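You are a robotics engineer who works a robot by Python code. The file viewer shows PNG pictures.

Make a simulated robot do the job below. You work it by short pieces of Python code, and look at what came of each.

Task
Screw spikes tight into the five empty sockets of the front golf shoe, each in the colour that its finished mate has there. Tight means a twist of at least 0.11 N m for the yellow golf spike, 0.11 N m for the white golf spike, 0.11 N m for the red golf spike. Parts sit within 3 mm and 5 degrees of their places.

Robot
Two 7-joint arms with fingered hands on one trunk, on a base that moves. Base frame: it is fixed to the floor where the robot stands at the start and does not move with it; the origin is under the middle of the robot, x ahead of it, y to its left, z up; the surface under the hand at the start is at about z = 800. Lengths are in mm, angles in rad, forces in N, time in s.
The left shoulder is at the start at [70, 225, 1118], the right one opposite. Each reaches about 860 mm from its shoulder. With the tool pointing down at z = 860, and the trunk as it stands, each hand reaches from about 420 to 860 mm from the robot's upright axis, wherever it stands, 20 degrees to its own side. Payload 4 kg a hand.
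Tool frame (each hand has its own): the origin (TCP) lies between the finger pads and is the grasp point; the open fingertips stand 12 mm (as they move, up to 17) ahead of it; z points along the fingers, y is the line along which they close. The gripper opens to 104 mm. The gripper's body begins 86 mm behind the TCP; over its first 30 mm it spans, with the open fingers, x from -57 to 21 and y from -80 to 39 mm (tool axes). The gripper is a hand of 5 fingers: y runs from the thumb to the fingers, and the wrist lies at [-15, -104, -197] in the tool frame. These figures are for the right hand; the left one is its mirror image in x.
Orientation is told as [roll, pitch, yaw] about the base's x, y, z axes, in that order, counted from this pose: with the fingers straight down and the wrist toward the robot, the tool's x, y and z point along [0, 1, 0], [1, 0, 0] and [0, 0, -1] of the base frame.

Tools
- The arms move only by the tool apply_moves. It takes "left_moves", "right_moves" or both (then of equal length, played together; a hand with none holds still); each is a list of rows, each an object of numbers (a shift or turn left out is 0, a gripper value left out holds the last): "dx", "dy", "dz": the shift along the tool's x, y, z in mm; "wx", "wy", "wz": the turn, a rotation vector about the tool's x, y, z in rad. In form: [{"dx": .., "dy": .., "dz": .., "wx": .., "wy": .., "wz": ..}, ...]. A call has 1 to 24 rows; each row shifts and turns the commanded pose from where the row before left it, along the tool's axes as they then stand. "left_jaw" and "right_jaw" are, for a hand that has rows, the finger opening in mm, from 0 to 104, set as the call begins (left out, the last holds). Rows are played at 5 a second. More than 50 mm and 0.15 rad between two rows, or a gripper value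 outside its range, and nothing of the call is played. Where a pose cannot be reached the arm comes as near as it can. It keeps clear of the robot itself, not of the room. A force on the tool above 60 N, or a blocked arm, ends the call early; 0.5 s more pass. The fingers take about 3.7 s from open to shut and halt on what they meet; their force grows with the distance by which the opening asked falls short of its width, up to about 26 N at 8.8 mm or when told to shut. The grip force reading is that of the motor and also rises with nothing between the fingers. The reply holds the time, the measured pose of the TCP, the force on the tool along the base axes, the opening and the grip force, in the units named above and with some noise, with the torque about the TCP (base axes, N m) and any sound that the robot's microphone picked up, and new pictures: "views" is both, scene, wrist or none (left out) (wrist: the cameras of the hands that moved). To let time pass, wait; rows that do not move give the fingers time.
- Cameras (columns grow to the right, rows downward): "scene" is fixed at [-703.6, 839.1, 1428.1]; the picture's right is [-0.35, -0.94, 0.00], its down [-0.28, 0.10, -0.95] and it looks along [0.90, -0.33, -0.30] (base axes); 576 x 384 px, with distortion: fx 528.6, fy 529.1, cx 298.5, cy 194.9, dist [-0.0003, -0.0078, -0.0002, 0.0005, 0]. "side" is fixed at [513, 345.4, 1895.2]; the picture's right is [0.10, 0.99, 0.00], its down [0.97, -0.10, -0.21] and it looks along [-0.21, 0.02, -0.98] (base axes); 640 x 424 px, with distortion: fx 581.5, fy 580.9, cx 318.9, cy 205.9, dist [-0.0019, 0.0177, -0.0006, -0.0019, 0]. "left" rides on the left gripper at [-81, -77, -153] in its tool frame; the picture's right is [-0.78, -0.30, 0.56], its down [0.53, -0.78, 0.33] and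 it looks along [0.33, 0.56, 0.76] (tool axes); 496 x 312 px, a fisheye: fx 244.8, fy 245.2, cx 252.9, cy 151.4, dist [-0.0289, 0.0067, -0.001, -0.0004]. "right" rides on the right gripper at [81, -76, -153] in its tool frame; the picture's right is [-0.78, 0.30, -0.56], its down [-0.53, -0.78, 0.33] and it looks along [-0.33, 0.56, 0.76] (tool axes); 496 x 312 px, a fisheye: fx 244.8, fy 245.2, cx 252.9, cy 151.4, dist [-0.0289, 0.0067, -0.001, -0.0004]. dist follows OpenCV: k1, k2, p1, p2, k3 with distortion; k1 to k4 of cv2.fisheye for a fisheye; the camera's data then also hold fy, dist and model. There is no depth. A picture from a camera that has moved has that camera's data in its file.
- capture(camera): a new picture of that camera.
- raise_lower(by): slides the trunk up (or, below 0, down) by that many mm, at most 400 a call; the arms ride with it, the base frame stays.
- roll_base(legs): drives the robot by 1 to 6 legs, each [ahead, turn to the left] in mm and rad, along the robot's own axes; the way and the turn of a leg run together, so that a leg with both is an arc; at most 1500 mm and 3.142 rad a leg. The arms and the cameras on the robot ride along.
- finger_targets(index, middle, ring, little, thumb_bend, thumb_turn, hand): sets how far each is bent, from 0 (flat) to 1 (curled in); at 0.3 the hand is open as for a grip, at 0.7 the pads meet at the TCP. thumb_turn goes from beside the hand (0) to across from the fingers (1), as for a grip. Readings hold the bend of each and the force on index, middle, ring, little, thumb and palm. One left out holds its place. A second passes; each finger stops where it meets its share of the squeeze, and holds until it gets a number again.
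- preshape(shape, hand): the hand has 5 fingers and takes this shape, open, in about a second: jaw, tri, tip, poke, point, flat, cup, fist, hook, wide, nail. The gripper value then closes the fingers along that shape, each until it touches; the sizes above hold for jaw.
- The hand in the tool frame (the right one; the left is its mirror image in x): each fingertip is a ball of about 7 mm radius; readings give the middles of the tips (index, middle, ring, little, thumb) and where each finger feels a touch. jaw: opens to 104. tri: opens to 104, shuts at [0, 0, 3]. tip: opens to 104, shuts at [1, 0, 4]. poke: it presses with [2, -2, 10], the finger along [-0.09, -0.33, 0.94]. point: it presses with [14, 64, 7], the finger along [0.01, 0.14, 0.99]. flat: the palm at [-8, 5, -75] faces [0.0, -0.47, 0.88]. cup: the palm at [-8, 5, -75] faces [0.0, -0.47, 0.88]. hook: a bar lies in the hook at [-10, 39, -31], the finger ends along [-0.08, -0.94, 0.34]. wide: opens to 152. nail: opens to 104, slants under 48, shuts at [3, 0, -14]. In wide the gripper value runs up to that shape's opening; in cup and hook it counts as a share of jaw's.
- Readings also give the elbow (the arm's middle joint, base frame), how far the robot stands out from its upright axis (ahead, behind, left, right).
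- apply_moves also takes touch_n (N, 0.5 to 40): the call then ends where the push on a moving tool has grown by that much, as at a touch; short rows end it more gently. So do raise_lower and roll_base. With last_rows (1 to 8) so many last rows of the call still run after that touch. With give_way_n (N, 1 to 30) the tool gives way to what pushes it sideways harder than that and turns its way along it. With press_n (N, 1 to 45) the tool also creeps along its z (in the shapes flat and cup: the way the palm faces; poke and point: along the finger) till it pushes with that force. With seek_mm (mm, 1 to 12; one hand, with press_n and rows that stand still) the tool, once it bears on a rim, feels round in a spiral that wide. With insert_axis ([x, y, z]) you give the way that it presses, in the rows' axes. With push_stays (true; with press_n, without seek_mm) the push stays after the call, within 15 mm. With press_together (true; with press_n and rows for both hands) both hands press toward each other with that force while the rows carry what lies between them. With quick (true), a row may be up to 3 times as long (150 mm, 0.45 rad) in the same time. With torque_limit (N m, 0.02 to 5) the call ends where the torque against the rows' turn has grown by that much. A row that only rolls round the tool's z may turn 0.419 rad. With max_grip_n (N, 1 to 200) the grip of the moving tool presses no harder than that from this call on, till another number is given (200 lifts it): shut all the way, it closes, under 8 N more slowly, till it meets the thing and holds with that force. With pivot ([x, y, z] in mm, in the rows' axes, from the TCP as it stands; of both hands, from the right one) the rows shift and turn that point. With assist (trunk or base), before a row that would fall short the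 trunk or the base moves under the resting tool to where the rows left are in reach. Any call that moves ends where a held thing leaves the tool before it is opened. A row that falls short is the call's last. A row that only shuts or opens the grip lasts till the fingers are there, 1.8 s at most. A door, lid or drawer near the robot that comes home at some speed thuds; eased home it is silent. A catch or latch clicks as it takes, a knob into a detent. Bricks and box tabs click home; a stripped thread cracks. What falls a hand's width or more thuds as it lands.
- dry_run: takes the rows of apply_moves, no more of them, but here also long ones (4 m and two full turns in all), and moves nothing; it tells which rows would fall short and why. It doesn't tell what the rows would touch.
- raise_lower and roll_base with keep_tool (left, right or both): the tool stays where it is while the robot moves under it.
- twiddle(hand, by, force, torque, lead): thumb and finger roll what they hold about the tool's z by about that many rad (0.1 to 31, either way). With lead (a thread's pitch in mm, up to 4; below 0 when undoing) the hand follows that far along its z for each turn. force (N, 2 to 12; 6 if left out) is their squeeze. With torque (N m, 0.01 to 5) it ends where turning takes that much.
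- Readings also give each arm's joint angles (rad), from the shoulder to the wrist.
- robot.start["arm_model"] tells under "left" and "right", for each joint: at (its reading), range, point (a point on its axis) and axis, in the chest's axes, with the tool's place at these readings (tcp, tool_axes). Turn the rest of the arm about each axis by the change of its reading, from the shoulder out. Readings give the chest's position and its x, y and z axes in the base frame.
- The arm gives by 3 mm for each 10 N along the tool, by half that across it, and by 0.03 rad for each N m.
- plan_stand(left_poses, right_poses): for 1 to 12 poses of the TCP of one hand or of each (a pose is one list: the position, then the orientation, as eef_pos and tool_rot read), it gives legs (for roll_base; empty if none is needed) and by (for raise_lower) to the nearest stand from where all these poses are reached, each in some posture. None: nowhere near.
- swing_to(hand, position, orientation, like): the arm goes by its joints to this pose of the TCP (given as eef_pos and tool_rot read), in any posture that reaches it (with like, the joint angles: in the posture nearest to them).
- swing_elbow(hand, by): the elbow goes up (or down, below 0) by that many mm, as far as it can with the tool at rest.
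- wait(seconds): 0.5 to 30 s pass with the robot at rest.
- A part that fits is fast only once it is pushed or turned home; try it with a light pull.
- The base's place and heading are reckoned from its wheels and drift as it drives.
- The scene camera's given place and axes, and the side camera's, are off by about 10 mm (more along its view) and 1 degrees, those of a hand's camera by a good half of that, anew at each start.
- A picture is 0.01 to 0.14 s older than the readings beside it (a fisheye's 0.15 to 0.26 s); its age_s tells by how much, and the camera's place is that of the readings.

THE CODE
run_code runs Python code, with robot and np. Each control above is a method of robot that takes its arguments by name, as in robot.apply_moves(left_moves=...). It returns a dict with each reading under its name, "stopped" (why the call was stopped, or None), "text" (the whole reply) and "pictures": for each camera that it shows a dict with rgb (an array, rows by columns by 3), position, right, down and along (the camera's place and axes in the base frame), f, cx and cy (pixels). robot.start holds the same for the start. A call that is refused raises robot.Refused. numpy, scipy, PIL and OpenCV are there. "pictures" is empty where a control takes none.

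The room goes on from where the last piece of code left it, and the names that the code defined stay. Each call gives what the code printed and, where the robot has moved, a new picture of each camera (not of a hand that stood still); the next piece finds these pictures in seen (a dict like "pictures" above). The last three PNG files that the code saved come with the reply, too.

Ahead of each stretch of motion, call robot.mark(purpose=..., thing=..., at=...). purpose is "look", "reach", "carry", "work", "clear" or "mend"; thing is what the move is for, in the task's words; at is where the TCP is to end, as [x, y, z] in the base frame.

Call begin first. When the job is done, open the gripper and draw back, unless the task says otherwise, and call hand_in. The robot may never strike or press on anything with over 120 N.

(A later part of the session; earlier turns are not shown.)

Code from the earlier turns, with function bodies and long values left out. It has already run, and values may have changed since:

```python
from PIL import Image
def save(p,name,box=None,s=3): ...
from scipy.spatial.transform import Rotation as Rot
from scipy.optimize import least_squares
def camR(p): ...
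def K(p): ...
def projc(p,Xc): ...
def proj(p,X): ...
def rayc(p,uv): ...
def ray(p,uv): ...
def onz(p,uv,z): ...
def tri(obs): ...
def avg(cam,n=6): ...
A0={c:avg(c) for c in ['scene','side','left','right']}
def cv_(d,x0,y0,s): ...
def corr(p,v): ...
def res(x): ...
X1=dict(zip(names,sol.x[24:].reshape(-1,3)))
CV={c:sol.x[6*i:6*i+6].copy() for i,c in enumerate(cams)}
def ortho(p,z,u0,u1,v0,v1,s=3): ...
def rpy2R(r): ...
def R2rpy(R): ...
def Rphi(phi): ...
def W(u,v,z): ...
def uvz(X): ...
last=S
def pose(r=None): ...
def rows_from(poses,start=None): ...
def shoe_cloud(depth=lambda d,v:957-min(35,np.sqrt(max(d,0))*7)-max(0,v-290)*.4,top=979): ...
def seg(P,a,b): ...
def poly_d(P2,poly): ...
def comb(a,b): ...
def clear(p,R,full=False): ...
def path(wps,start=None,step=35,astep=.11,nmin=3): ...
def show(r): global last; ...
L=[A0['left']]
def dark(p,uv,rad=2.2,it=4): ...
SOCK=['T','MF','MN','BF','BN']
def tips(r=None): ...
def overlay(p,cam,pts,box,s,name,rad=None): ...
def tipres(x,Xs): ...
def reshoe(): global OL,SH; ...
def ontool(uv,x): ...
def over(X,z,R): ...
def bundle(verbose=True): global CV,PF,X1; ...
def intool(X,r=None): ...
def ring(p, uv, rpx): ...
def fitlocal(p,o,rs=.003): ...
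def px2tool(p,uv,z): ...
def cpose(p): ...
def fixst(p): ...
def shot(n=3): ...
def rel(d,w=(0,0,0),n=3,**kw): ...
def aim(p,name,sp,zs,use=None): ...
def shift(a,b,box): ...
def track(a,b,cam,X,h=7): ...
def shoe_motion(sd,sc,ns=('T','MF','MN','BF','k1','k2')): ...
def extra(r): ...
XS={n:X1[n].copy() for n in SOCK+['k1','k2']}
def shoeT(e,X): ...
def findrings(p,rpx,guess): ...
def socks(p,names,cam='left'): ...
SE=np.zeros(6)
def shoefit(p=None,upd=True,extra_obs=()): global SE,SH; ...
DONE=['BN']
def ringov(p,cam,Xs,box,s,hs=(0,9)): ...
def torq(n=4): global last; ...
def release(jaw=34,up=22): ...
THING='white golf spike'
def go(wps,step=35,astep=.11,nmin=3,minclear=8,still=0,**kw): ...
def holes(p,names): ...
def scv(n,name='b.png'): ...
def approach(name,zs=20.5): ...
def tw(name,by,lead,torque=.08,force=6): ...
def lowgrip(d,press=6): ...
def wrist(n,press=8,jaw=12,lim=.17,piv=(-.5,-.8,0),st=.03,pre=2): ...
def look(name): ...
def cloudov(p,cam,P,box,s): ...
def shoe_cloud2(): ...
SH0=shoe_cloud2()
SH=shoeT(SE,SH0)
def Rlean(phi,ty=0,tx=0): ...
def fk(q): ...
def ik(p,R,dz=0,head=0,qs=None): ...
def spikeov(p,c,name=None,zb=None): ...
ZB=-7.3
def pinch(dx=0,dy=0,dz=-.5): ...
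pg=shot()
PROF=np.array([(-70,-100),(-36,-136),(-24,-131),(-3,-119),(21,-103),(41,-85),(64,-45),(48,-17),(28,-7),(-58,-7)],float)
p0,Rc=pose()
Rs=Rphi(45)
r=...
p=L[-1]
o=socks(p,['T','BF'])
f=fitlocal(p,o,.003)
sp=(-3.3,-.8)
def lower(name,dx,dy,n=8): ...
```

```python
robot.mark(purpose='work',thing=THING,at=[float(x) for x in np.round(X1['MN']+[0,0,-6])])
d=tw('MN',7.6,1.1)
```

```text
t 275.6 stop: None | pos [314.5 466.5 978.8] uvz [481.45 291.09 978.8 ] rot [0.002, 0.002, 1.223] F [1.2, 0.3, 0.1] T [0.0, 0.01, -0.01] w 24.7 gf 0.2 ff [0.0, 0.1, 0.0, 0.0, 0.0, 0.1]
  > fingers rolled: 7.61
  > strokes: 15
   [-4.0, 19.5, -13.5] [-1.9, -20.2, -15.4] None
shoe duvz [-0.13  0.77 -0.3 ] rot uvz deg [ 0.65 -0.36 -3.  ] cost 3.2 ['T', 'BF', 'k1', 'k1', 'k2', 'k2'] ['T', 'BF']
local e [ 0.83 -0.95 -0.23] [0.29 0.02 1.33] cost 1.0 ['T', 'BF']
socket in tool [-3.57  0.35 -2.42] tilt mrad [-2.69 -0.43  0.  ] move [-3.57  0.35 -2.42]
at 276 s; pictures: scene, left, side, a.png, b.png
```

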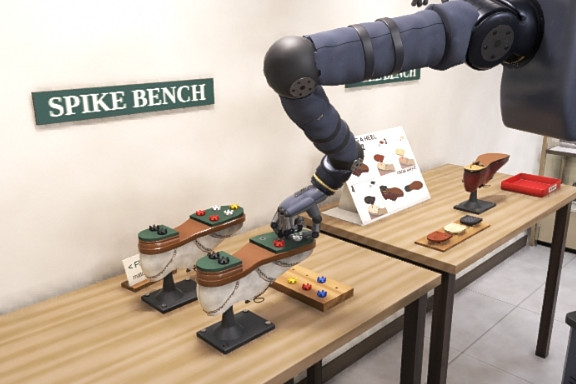

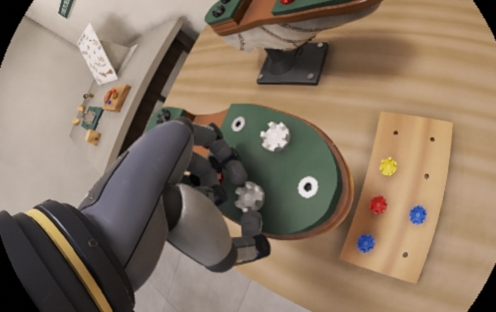

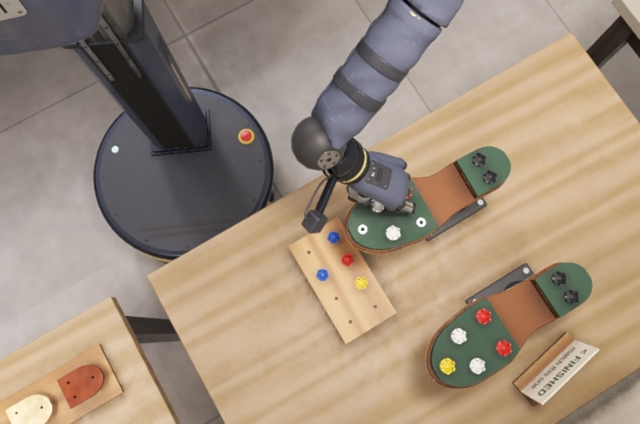

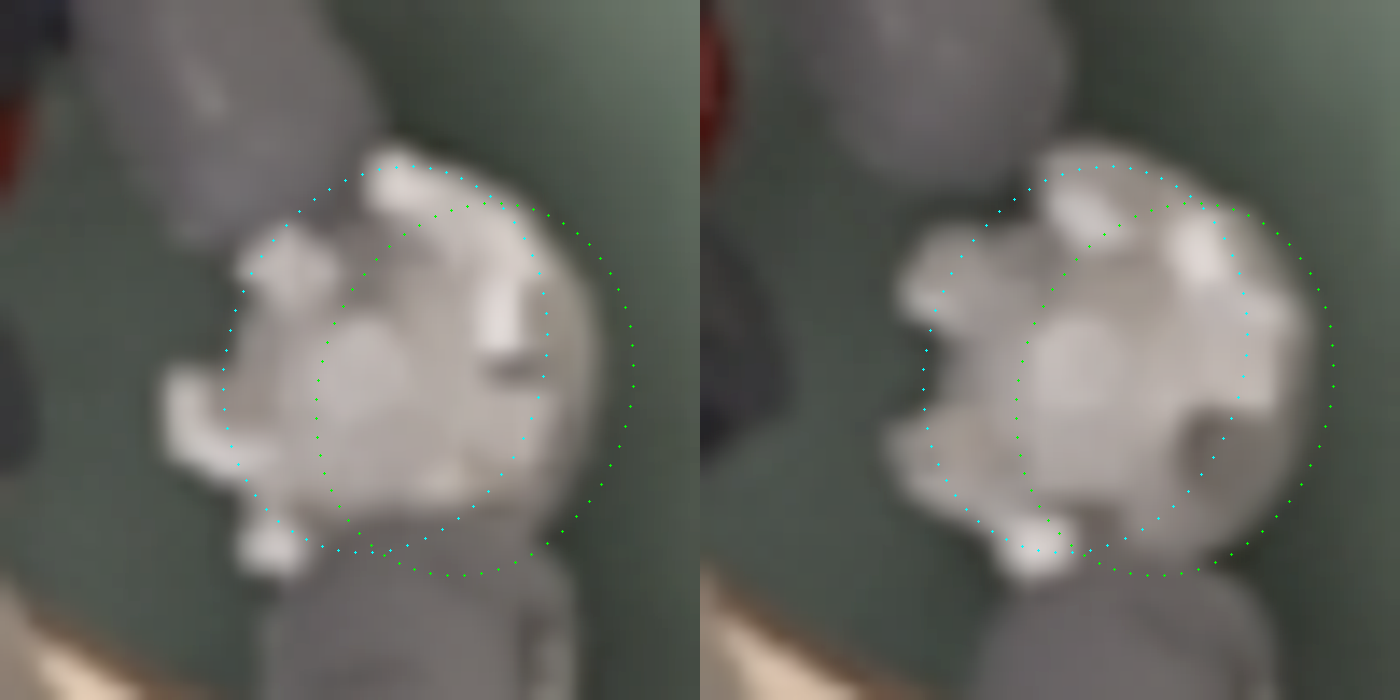

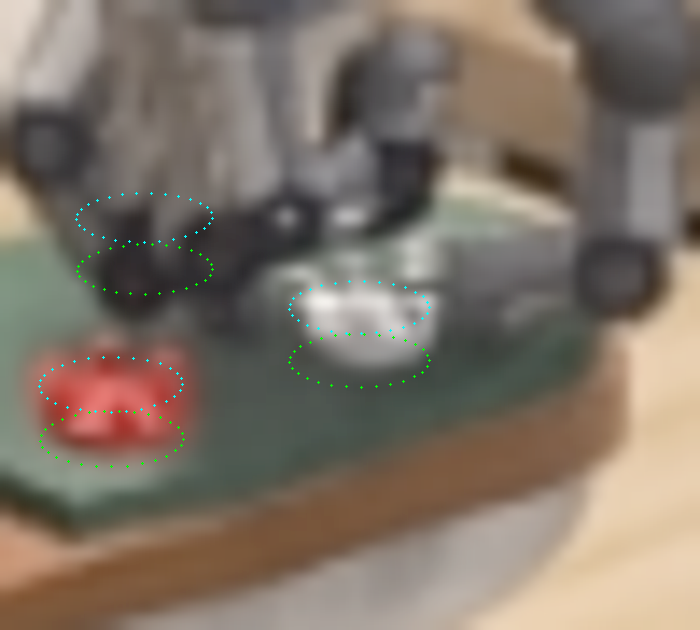

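```python
def shoefit(p=None,upd=True,extra_obs=()):
    global SE,SH
    sd=avg('side',3); sc=avg('scene',3); obs=list(extra_obs)
    free=[n for n in SOCK if n not in DONE]
    for n,uv in socks(sd,free,'side').items(): obs.append((corr(sd,CV['side']),n,uv,.12))
    for n in('k1','k2'):
        for cam,a,b in(('side',A0['side'],sd),('scene',A0['scene'],sc)):
            try:
                uv,s,cc=track(a,b,cam,XS[n],9)
                if cc>.9: obs.append((corr(b,CV[cam]),n,uv+s,.2))
            except Exception: pass
    ol={} if p is None else socks(p,free)
    def res(x):
        out=[(proj(q,shoeT(x[:6],XS[n]))[0]-uv)/s for q,n,uv,s in obs]
        if ol:
            t0=pose(p['st'])[0]; q=corr(p,CV['left'])
            out+=[(proj(q,Rot.from_rotvec(x[9:]).apply(shoeT(x[:6],XS[n])-t0)+t0+x[6:9])[0]-uv)/.15 for n,uv in ol.items()]
        return np.concatenate(out+[(x[:3]-SE[:3]*[1,1,0])/[3,3,.1],(x[3:6]-SE[3:]*[0,0,1])/[.0005,.0005,.02],x[6:9]/1.2,x[9:]/.002])
    s=least_squares(res,np.r_[SE,np.zeros(6)],x_scale='jac'); e=s.x[:6]
    print('shoe duvz',uvz(e[:3]),'rot uvz deg',np.degrees(uvz(e[3:])),'cost',round(s.cost,1),[o[1] for o in obs],list(ol))
    if upd:
        SE=e
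        for n in XS: X1[n]=shoeT(e,XS[n])
        SH=shoeT(e,SH0)
    return sd,sc
sd,sc=shoefit(L[-1]); d1,w=aim(L[-2],'MN',(0,0),0); d2,w=aim(L[-1],'MN',(0,0),0)
Image.fromarray(np.hstack([spikeov(L[-2],d1,zb=d1[2]-3),spikeov(L[-1],d2,zb=d2[2]-3)])).save('a.png')
sc=avg('scene',6); uv=np.round(proj(corr(sc,CV['scene']),X1['MN'])[0]).astype(int); print(uv)
Image.fromarray(ringov(sc,'scene',[X1[n] for n in DONE],(uv[0]-25,uv[1]-35,uv[0]+25,uv[1]+15),14)).save('b.png')
```

```text
shoe duvz [-0.37  0.06  0.01] rot uvz deg [ 0.   -0.   -2.94] cost 3.1 ['T', 'BF', 'k1', 'k1', 'k2', 'k2'] ['T', 'BF']
local e [ 0.19 -0.91  0.07] [0.39 0.   1.48] cost 0.9 ['T', 'BF']
socket in tool [-3.73 -1.24 -3.68] tilt mrad [-3.41 -0.53  0.  ] move [-3.73 -1.24 -3.68]
local e [ 0.72 -1.78 -0.63] [0.33 0.08 1.29] cost 1.9 ['T', 'BF']
socket in tool [-4.08 -0.55 -4.24] tilt mrad [-2.71 -0.36  0.  ] move [-4.08 -0.55 -4.24]
[296 239]
at 276 s; pictures: a.png, b.png
```

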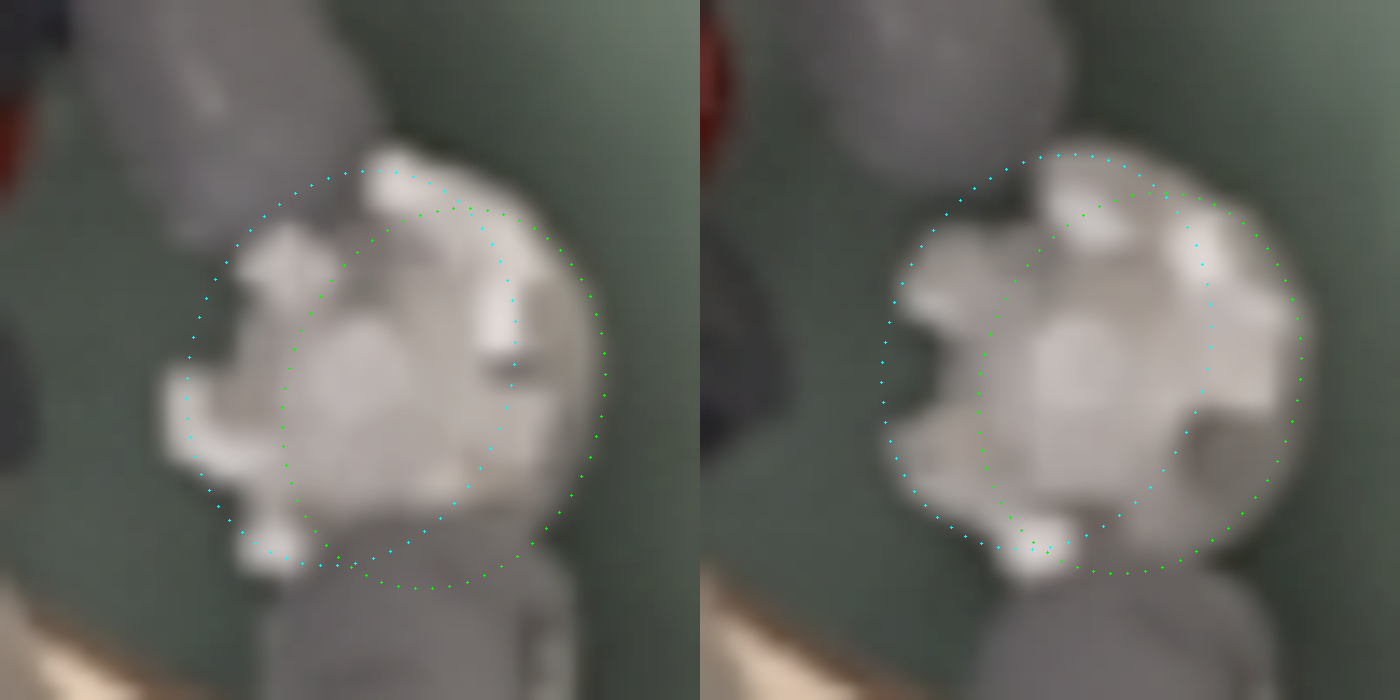

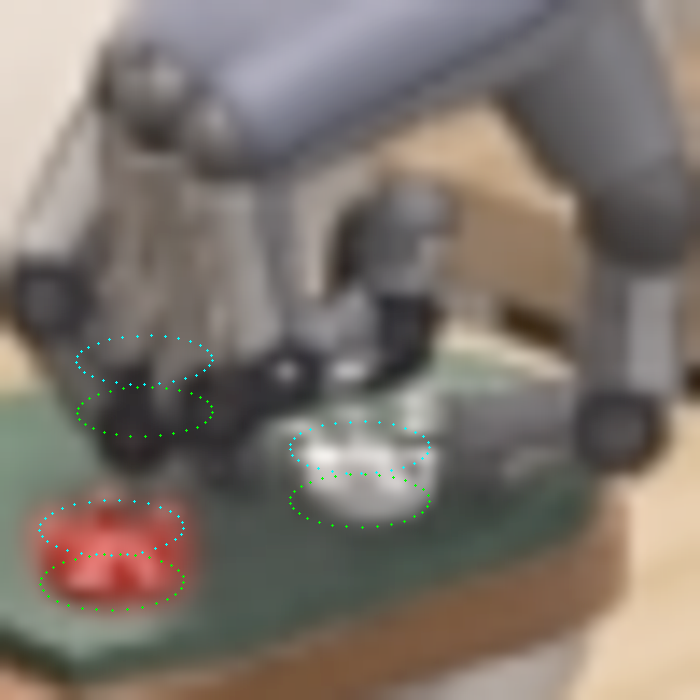

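```python
d=tw('MN',11,1.2,torque=.09)
```

```text
t 313.8 stop: None | pos [313.9 466.9 977. ] uvz [481.08 291.71 977.  ] rot [0.0, 0.002, 1.223] F [0.1, 0.3, -0.1] T [-0.01, -0.01, -0.02] w 25.5 gf 0.0 ff [0.1, 0.0, 0.0, 0.0, 0.0, 0.0]
  > fingers rolled: 10.996
  > strokes: 18
   [-3.0, 20.5, -12.4] [-1.9, -20.2, -15.4] None
shoe duvz [-1.72 -4.11  0.01] rot uvz deg [ 0.   -0.   -0.09] cost 7.4 ['T', 'BF', 'k1', 'k1', 'k2', 'k2'] ['T', 'BF']
local e [ 0.96 -1.52  0.07] [0.41 0.03 1.17] cost 1.6 ['T', 'BF']
socket in tool [-12.62  -0.22  -6.  ] tilt mrad [-2.96 -1.21  0.  ] move [-12.62  -0.22  -6.  ]
at 314 s; pictures: scene, side, a.png, b.png
```

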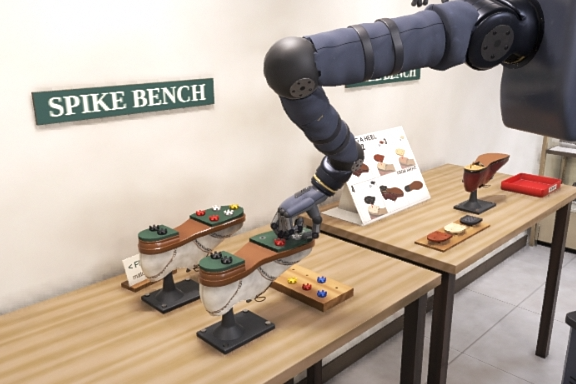

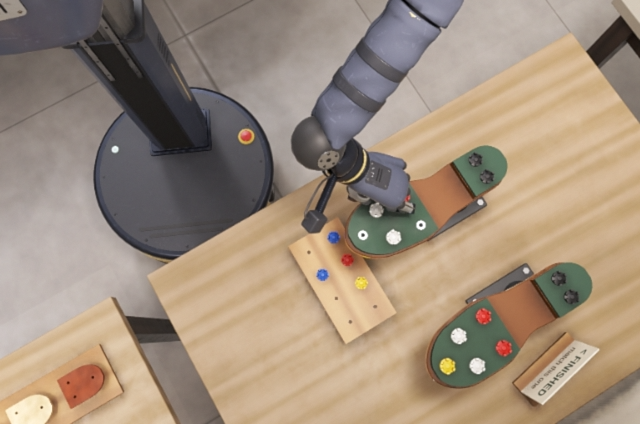

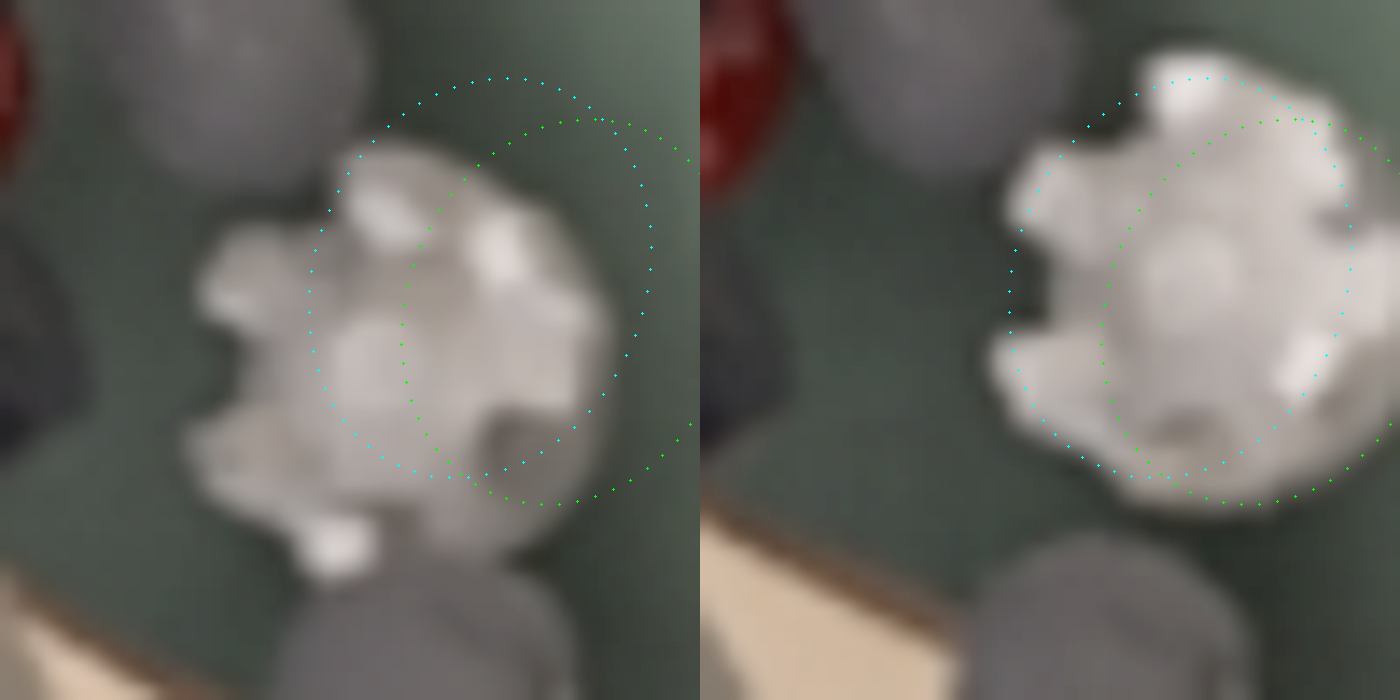

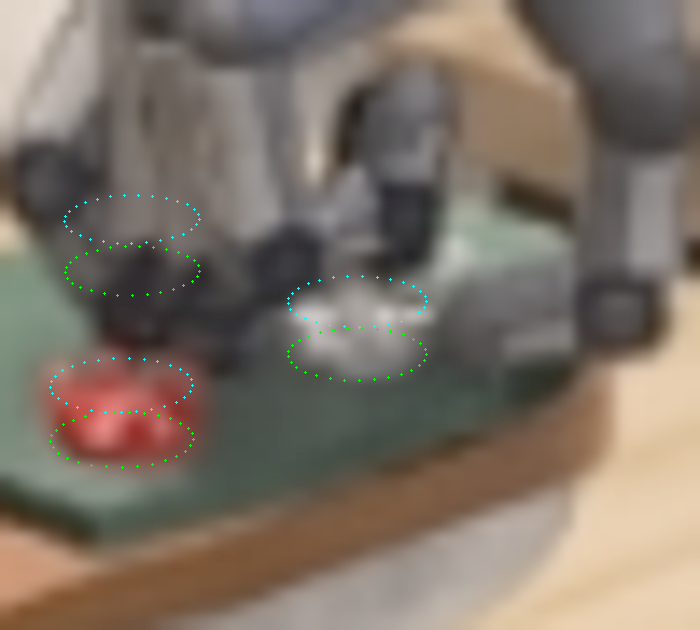

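```python
r=show(robot.apply_moves(left_moves=[dict(dx=-4,dz=-.3),dict(dx=-4),dict(dx=-1.6,dy=.2),{},{},{}])); extra(r)
p=shot(); d,w=aim(p,'MN',(-3,-.5),-5.8); spikeov(p,d+[-3,-.5,0],'a.png',zb=-5.8+d[2]);
```

```text
t 315.1 stop: None | pos [324.8 462.5 976.9] uvz [489.12 283.13 976.9 ] rot [0.002, 0.002, 1.223] F [-0.3, 0.3, -0.5] T [0.0, 0.0, -0.01] w 27.6 gf 0.1 ff [0.1, 0.0, 0.0, 0.0, 0.0, 0.0]
  > left joints allow a turn about the tool's z of: [1.396, -1.222]
   [-3.4, 20.7, -14.1] [-2.3, -20.6, -14.9] None
local e [ 1.23 -1.29 -1.34] [-0.07  0.16  1.17] cost 2.1 ['T', 'BF']
socket in tool [-2.84 -0.77 -6.35] tilt mrad [-2.72 -1.83  0.  ] move [ 0.15 -0.25 -0.55]
at 315 s; pictures: scene, left, side, a.png
```

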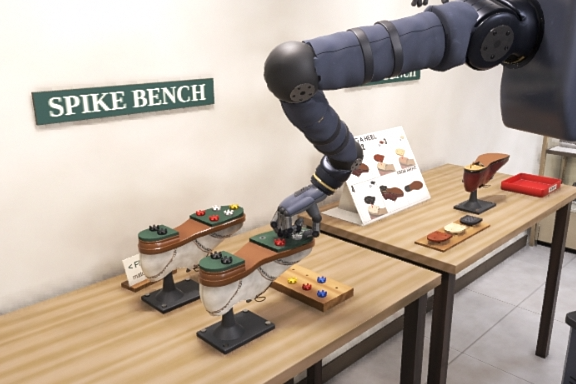

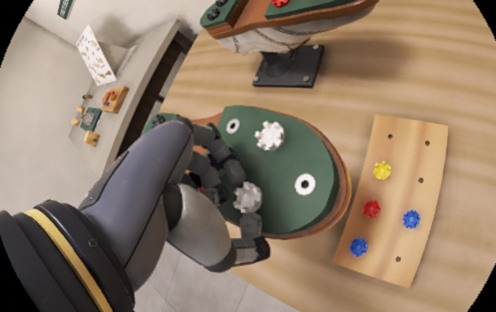

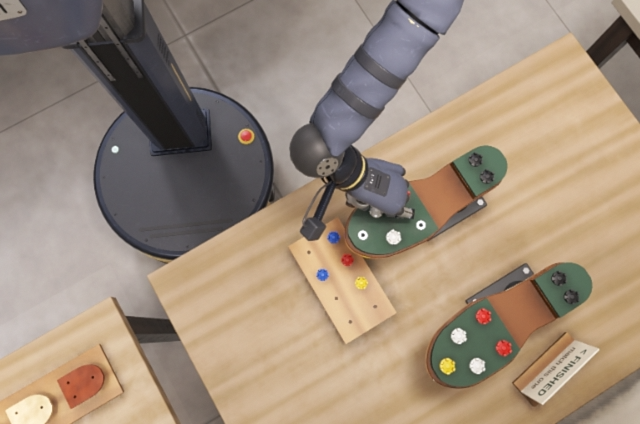

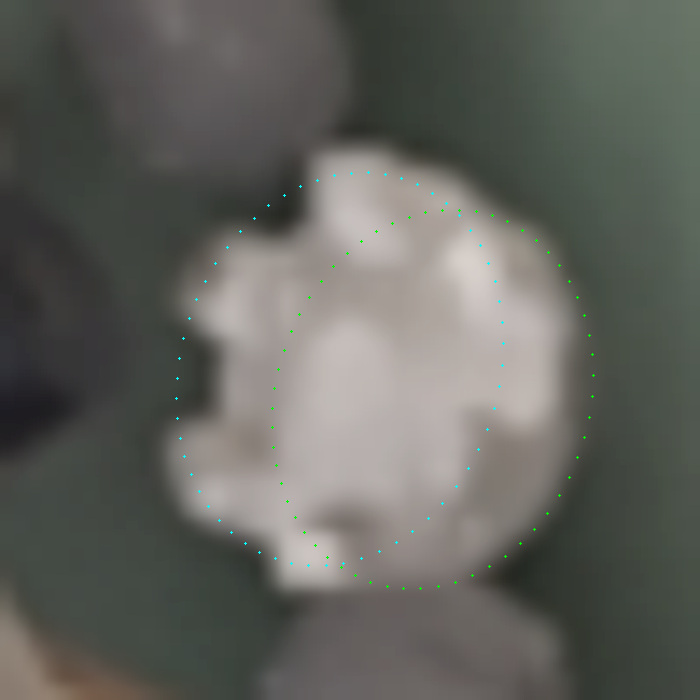

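```python
def ngrip(dx=0,dy=0,dz=0,g=12):
    r=show(robot.apply_moves(left_moves=[dict(dx=dx,dy=dy,dz=dz)]+[{}]*4,left_jaw=0,max_grip_n=g)); extra(r); return r
def nwrist(n,lim=.15,st=.03,piv=(-3,-.7,0)):
    kw={'torque_limit':lim} if lim else {}
    r=show(robot.apply_moves(left_moves=[dict(wz=st)]*n,pivot=list(piv),**kw)); extra(r); return r
r=ngrip(dz=-.3); p=shot(); assert r['left_gripper_width']>12
r=nwrist(10); o=torq(3); extra(last); d=look('MN')
```

```text
t 317.0 stop: None | pos [322.8 462.9 978.1] uvz [487.47 284.34 978.1 ] rot [0.0, 0.002, 1.223] F [-1.0, 0.4, 1.6] T [-0.01, -0.03, 0.01] w 16.8 gf 12.3 ff [11.3, 0.1, 0.0, 0.0, 10.4, 0.0]
  > left joints allow a turn about the tool's z of: [1.396, -1.222]
   [-2.9, 15.4, -13.0] [-1.6, -17.4, -15.1] [[-2.9, 11.0, -10.9], None, None, None, [-4.0, -12.4, -11.3]]
t 320.1 stop: None | pos [324.7 463.5 978.7] uvz [489.45 284.08 978.7 ] rot [-0.002, -0.001, 0.928] F [-1.6, 0.6, 0.4] T [-0.08, 0.02, 0.12] w 16.1 gf 12.4 ff [10.6, 0.0, 0.1, 0.1, 10.7, 0.0]
  > left joints allow a turn about the tool's z of: [1.222, -1.571]
   [-2.9, 15.4, -13.0] [-4.4, -16.8, -14.6] [[-1.0, 11.2, -11.5], None, None, None, [-1.3, -10.0, -9.1]]
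[[-0.08  0.02  0.13 -1.4   0.7   0.2  10.5  11.  ]
 [-0.07  0.    0.13 -2.4   0.6   0.9  10.3  11.  ]
 [-0.09 -0.04  0.1  -1.7   1.1   0.9  10.5  11.  ]]
mean Tz 0.120
   [-2.9, 15.4, -13.0] [-4.4, -16.8, -14.6] [[-1.4, 10.4, -10.9], None, None, None, [-0.7, -11.2, -9.4]]
shoe duvz [-1.62 -4.1   0.  ] rot uvz deg [ 0.    0.   -0.11] cost 2.2 ['T', 'BF', 'k1', 'k1', 'k2', 'k2'] ['T']
local e [ 0.   -1.05 -0.58] [ 0.06  0.06 -0.11] cost 0.5 ['T']
socket in tool [-2.51 -0.99 -5.27] tilt mrad [ 0.25  3.19 -0.  ] move [-2.51 -0.99 -5.27]
at 322 s; pictures: scene, left, side, a.png
```

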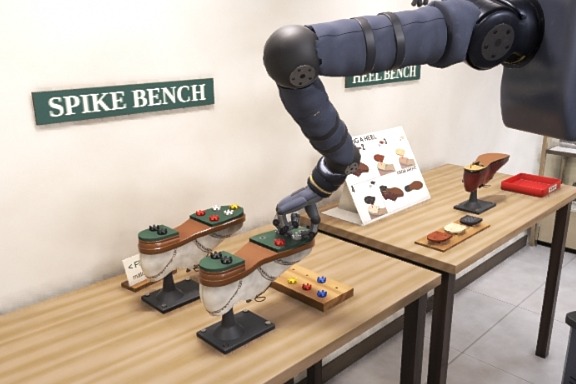

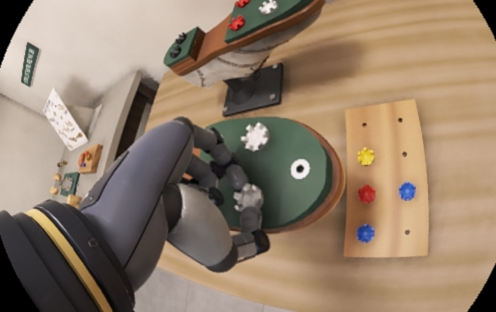

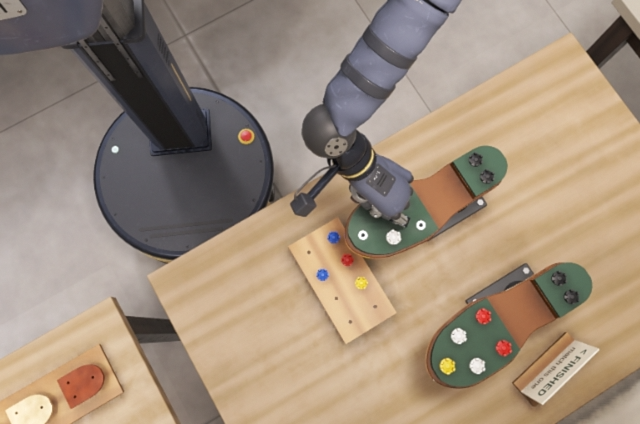

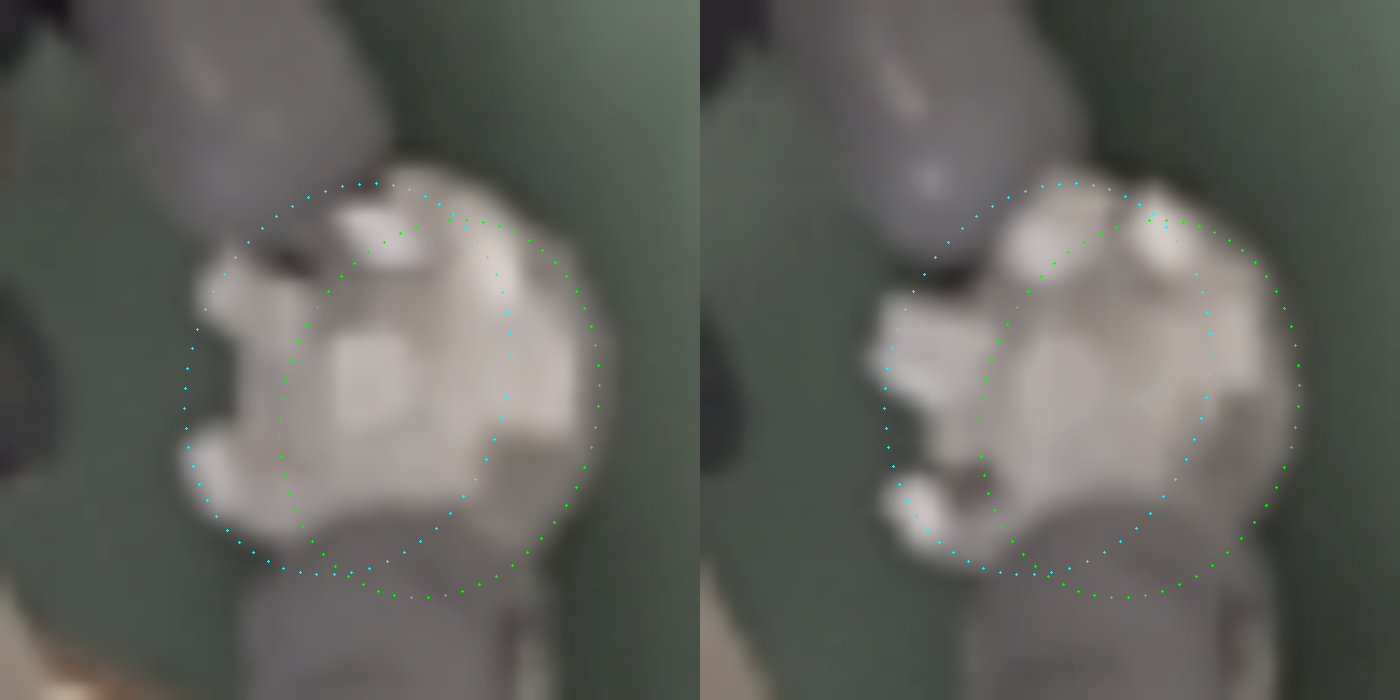

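```python
r=show(robot.apply_moves(left_moves=[dict(dz=.5),{},{}]+[dict(wz=.03)]*6,left_jaw=0,max_grip_n=20,pivot=[-2.6,-.9,0])); extra(r)
o=torq(4); extra(last); d=look('MN')
```

```text
t 323.6 stop: None | pos [325.2 464.3 978.6] uvz [490.24 284.6  978.6 ] rot [-0.002, -0.003, 0.742] F [-0.4, 0.6, 3.1] T [-0.03, 0.03, -0.1] w 14.8 gf 19.9 ff [21.6, 0.0, 0.0, 0.0, 19.4, 0.0]
  > left joints allow a turn about the tool's z of: [1.047, -1.745]
   [-3.5, 15.8, -13.7] [-0.1, -16.8, -13.9] [[2.1, 10.3, -6.9], None, None, None, [4.3, -11.2, -7.7]]
[[-0.08  0.04 -0.06  0.    1.    3.3  20.1  18.6 ]
 [-0.02  0.02 -0.09 -0.6   0.6   3.8  19.7  18.3 ]
 [-0.02  0.03 -0.08 -0.5   1.8   2.4  19.5  17.6 ]
 [-0.01 -0.02 -0.13 -0.8   1.6   2.9  19.7  17.8 ]]
mean Tz -0.090
   [-3.5, 15.8, -13.7] [-1.0, -17.0, -13.6] [[0.4, 9.7, -6.6], None, None, None, [1.6, -11.5, -7.5]]
shoe duvz [-3.09  1.85 -0.01] rot uvz deg [ 0.   0.  -0.5] cost 5.3 ['T', 'BF', 'k1', 'k1', 'k2', 'k2'] ['T']
local e [ 0.04 -0.37 -0.21] [ 0.02  0.02 -0.03] cost 0.1 ['T']
socket in tool [ 4.21 -0.88 -3.8 ] tilt mrad [ 3.14  1.53 -0.  ] move [ 4.21 -0.88 -3.8 ]
at 326 s; pictures: scene, left, side, a.png
```

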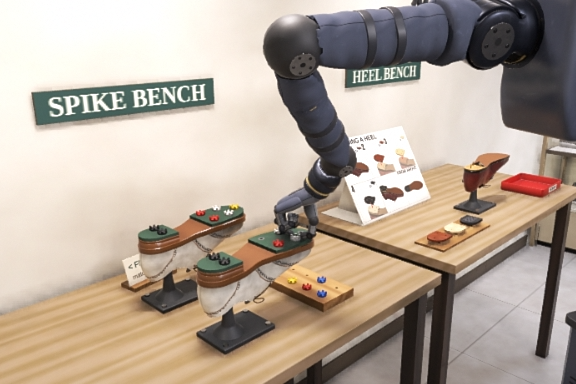

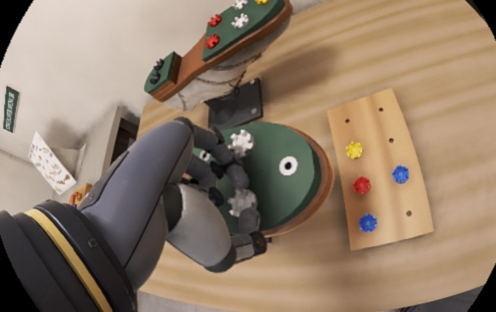

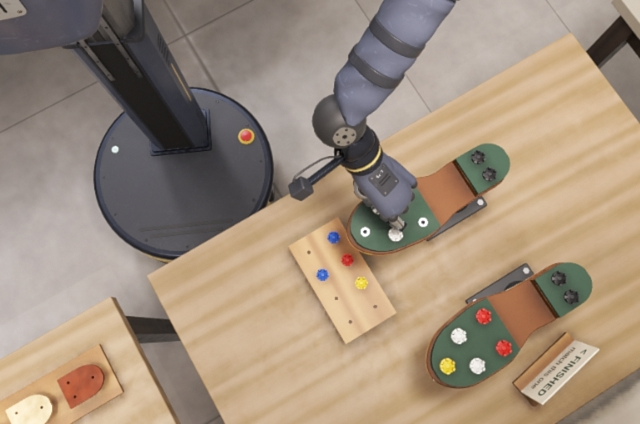

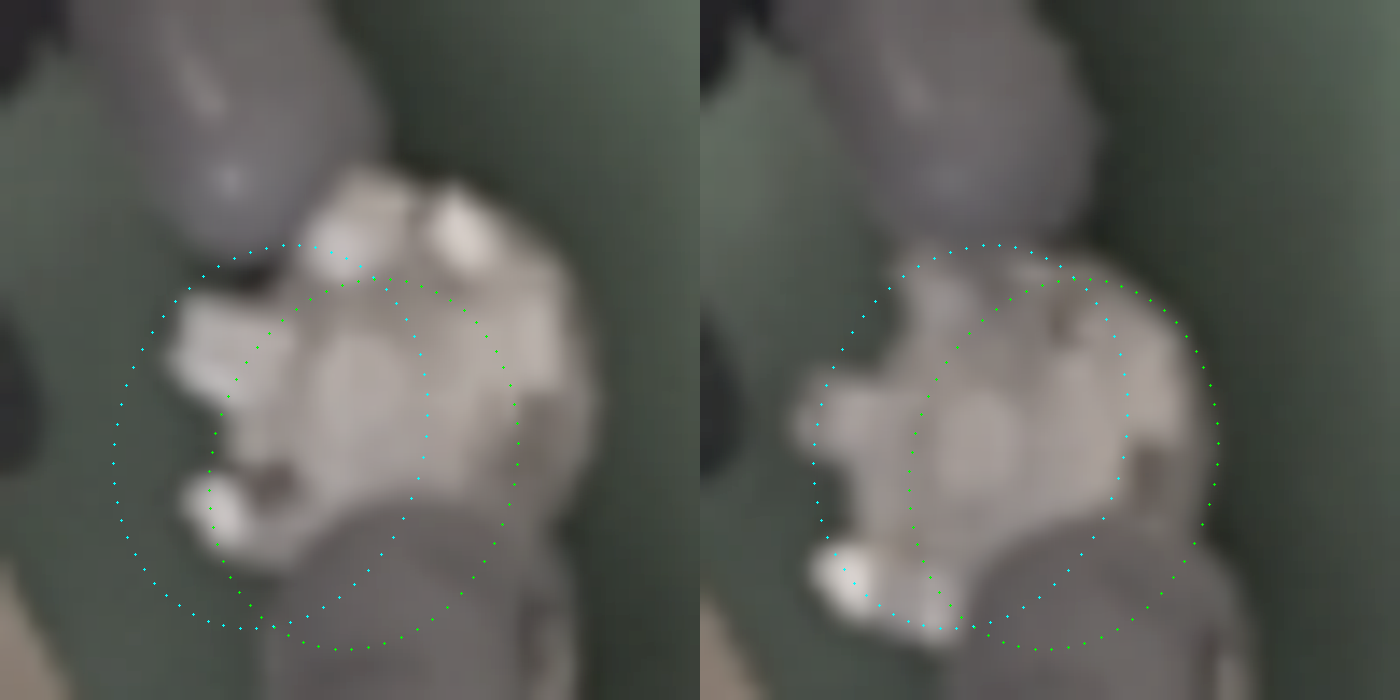

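```python
robot.mark(purpose='mend',thing=THING,at=[float(x) for x in np.round(X1['MN']+[0,0,12])])
r=show(robot.apply_moves(left_moves=[dict(dz=-1),{},{},dict(dz=-6),dict(dx=2,dz=-13,wz=-.1),dict(dx=2,dz=-10,wz=-.1)],left_jaw=30,max_grip_n=12)); extra(r)
r=show(robot.preshape(shape='tip',hand='left')); extra(r)
PROF_N=PROF.copy(); PROF_T=np.array([(-70,-100),(-36,-136),(-24,-131),(-3,-119),(21,-103),(39,-85),(47,-36),(35,10),(-36,10),(-52,-50)],float); PROF=PROF_T
p=shot(); shoefit(p); d,w=aim(p,'MN',(-.4,-.8),13)
```

```text
t 327.3 stop: None | pos [ 323.7  466.3 1006. ] uvz [ 489.72  287.04 1006.  ] rot [-0.003, -0.003, 0.943] F [1.3, -0.1, -0.5] T [0.01, -0.01, -0.01] w 30.5 gf 0.1 ff [0.1, 0.1, 0.0, 0.1, 0.0, 0.0]
  > left joints allow a turn about the tool's z of: [6.283, -1.571]
   [-2.6, 21.0, -14.2] [-2.6, -22.6, -14.6] None
t 328.2 stop: None | pos [ 323.6  466.1 1005.6] uvz [ 489.54  286.9  1005.6 ] rot [-0.004, -0.001, 0.939] F [-0.2, -0.8, -0.9] T [-0.01, -0.02, 0.0] w 90.4 gf 0.0 ff [0.0, 0.0, 0.1, 0.0, 0.0, 0.0]
   [-0.3, 57.7, 2.1] [-0.8, -58.6, 1.2] None
shoe duvz [-3.04  1.83 -0.01] rot uvz deg [ 0.    0.   -0.47] cost 3.6 ['T', 'BF', 'k1', 'k1', 'k2', 'k2'] ['T']
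local e [-0.31 -1.1  -0.55] [-0.03  0.08 -0.13] cost 0.6 ['T']
socket in tool [ 1.58 -0.22 23.35] tilt mrad [ 2.96  3.77 -0.  ] move [ 1.93  0.62 10.35]
at 329 s; pictures: scene, left, side
```

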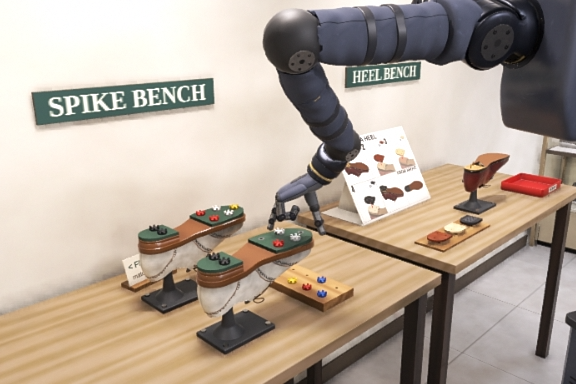

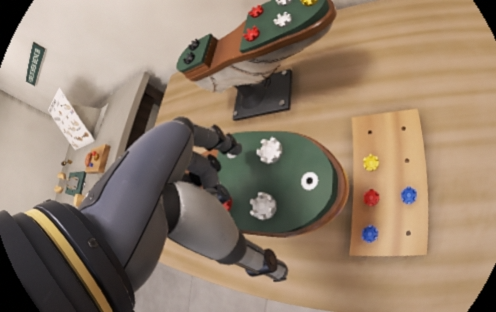

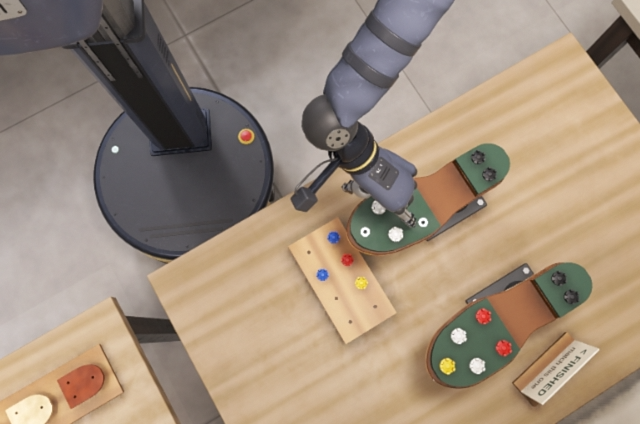

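```python
def regrip_down(name,d,w):
    rows=[dict(dx=d[0]/8,dy=d[1]/8,wx=w[0]/8,wy=w[1]/8,dz=d[2]*.025)]*8+[dict(dz=d[2]*.2)]*4+[{}]*3
    r=show(robot.apply_moves(left_moves=rows,left_jaw=29)); extra(r)
    p=shot(); d,w=aim(p,name,(-.5,-.8),12.6); spikeov(p,d+[-.5,-.8,0],'a.png',zb=12.6+d[2]); return d,w
d,w=regrip_down('MN',d,w)
```

```text
t 335.5 stop: None | pos [321.  468.3 995.3] uvz [488.11 289.99 995.3 ] rot [0.007, 0.0, 0.939] F [-0.3, -0.1, 0.8] T [0.0, 0.02, 0.0] w 28.9 gf 0.0 ff [0.0, 0.0, 0.0, 0.0, 0.0, 0.1]
  > left joints allow a turn about the tool's z of: [1.222, -1.571]
   [0.0, 20.7, 4.2] [0.1, -22.6, 2.9] None
local e [ 0.19 -0.61 -0.29] [ 0.    0.02 -0.05] cost 0.2 ['T']
socket in tool [-0.58 -1.74 13.39] tilt mrad [-1.08 -3.65  0.  ] move [-0.04 -0.95  0.79]
at 336 s; pictures: scene, left, side, a.png
```

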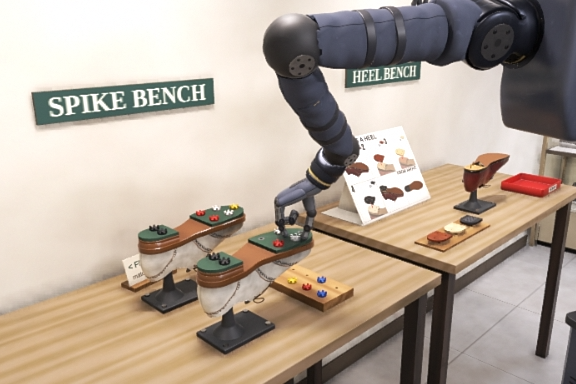

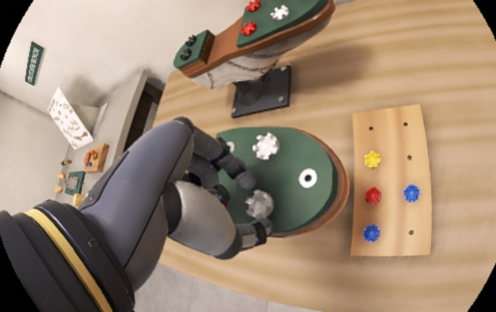

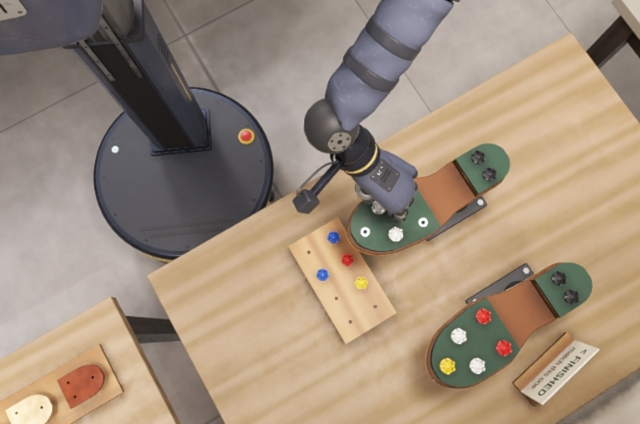

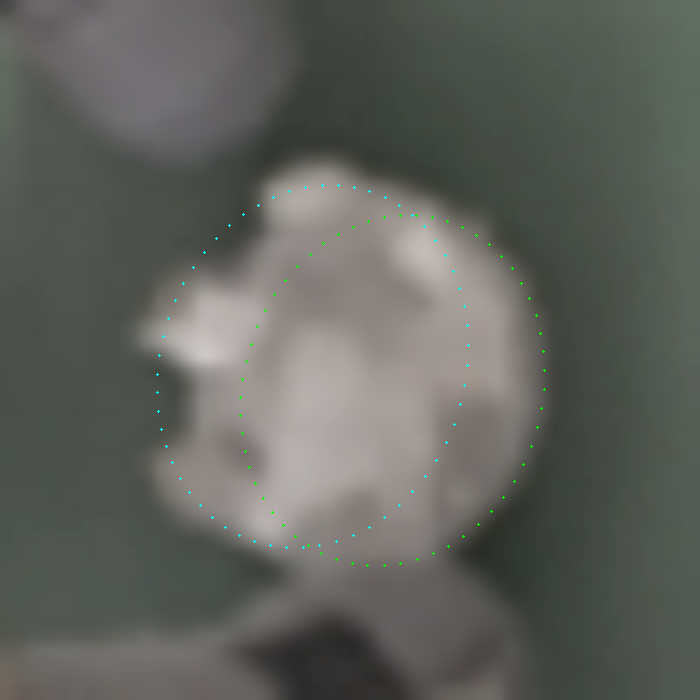

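```python
robot.mark(purpose='work',thing=THING,at=[float(x) for x in np.round(X1['MN']+[0,0,12])])
r=lowgrip((0,-.9,.6),press=5); p=shot()
assert r['left_gripper_width']>13
r=wrist(9,press=2,pre=1,lim=.16); o=torq(4); extra(last); d=look('MN')
```

```text
t 337.0 stop: None | pos [321.5 466.9 994. ] uvz [487.97 288.51 994.  ] rot [0.005, -0.002, 0.939] F [-0.9, 0.0, 5.9] T [-0.03, -0.03, -0.02] w 21.4 gf 12.4 ff [10.6, 0.1, 0.0, 0.0, 11.8, 0.0]
  > left joints allow a turn about the tool's z of: [1.222, -1.571]
   [-1.1, 15.4, 2.7] [-0.1, -16.0, 2.4] [[1.1, 11.1, 3.7], None, None, None, [0.5, -10.8, 2.5]]
t 340.3 stop: None | pos [320.9 467.2 996.4] uvz [487.55 289.04 996.4 ] rot [-0.002, 0.005, 0.674] F [-2.1, 1.6, 1.3] T [0.02, 0.04, 0.13] w 20.2 gf 12.0 ff [10.2, 0.0, 0.0, 0.1, 11.7, 0.1]
  > left joints allow a turn about the tool's z of: [0.873, -1.92]
   [-1.1, 15.4, 2.7] [-3.7, -15.7, 3.3] [[-1.4, 10.8, 4.2], None, None, None, [-2.5, -11.7, 3.5]]
[[-0.03  0.04  0.16 -1.7   1.    3.   10.3  12.1 ]
 [-0.04  0.02  0.17 -1.5   0.4   3.1  10.6  12.5 ]
 [ 0.    0.02  0.21 -2.4  -0.1   2.8  10.5  12.3 ]
 [-0.02  0.02  0.19 -1.3  -0.7   2.8  10.6  12.4 ]]
mean Tz 0.182
   [-0.7, 16.8, 3.8] [-2.1, -16.0, 2.9] [[-1.9, 11.8, 3.9], None, None, None, [-0.5, -10.5, 4.3]]
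shoe duvz [-1.17  0.82  0.  ] rot uvz deg [ 0.    0.   -1.09] cost 3.6 ['T', 'BF', 'k1', 'k1', 'k2', 'k2'] ['T']
local e [-0.13 -0.21 -0.14] [ 0.    0.02 -0.03] cost 0.0 ['T']
socket in tool [-1.48  0.01 13.  ] tilt mrad [-4.43  2.23  0.  ] move [-1.48  0.01 13.  ]
at 342 s; pictures: scene, left, side, a.png
```

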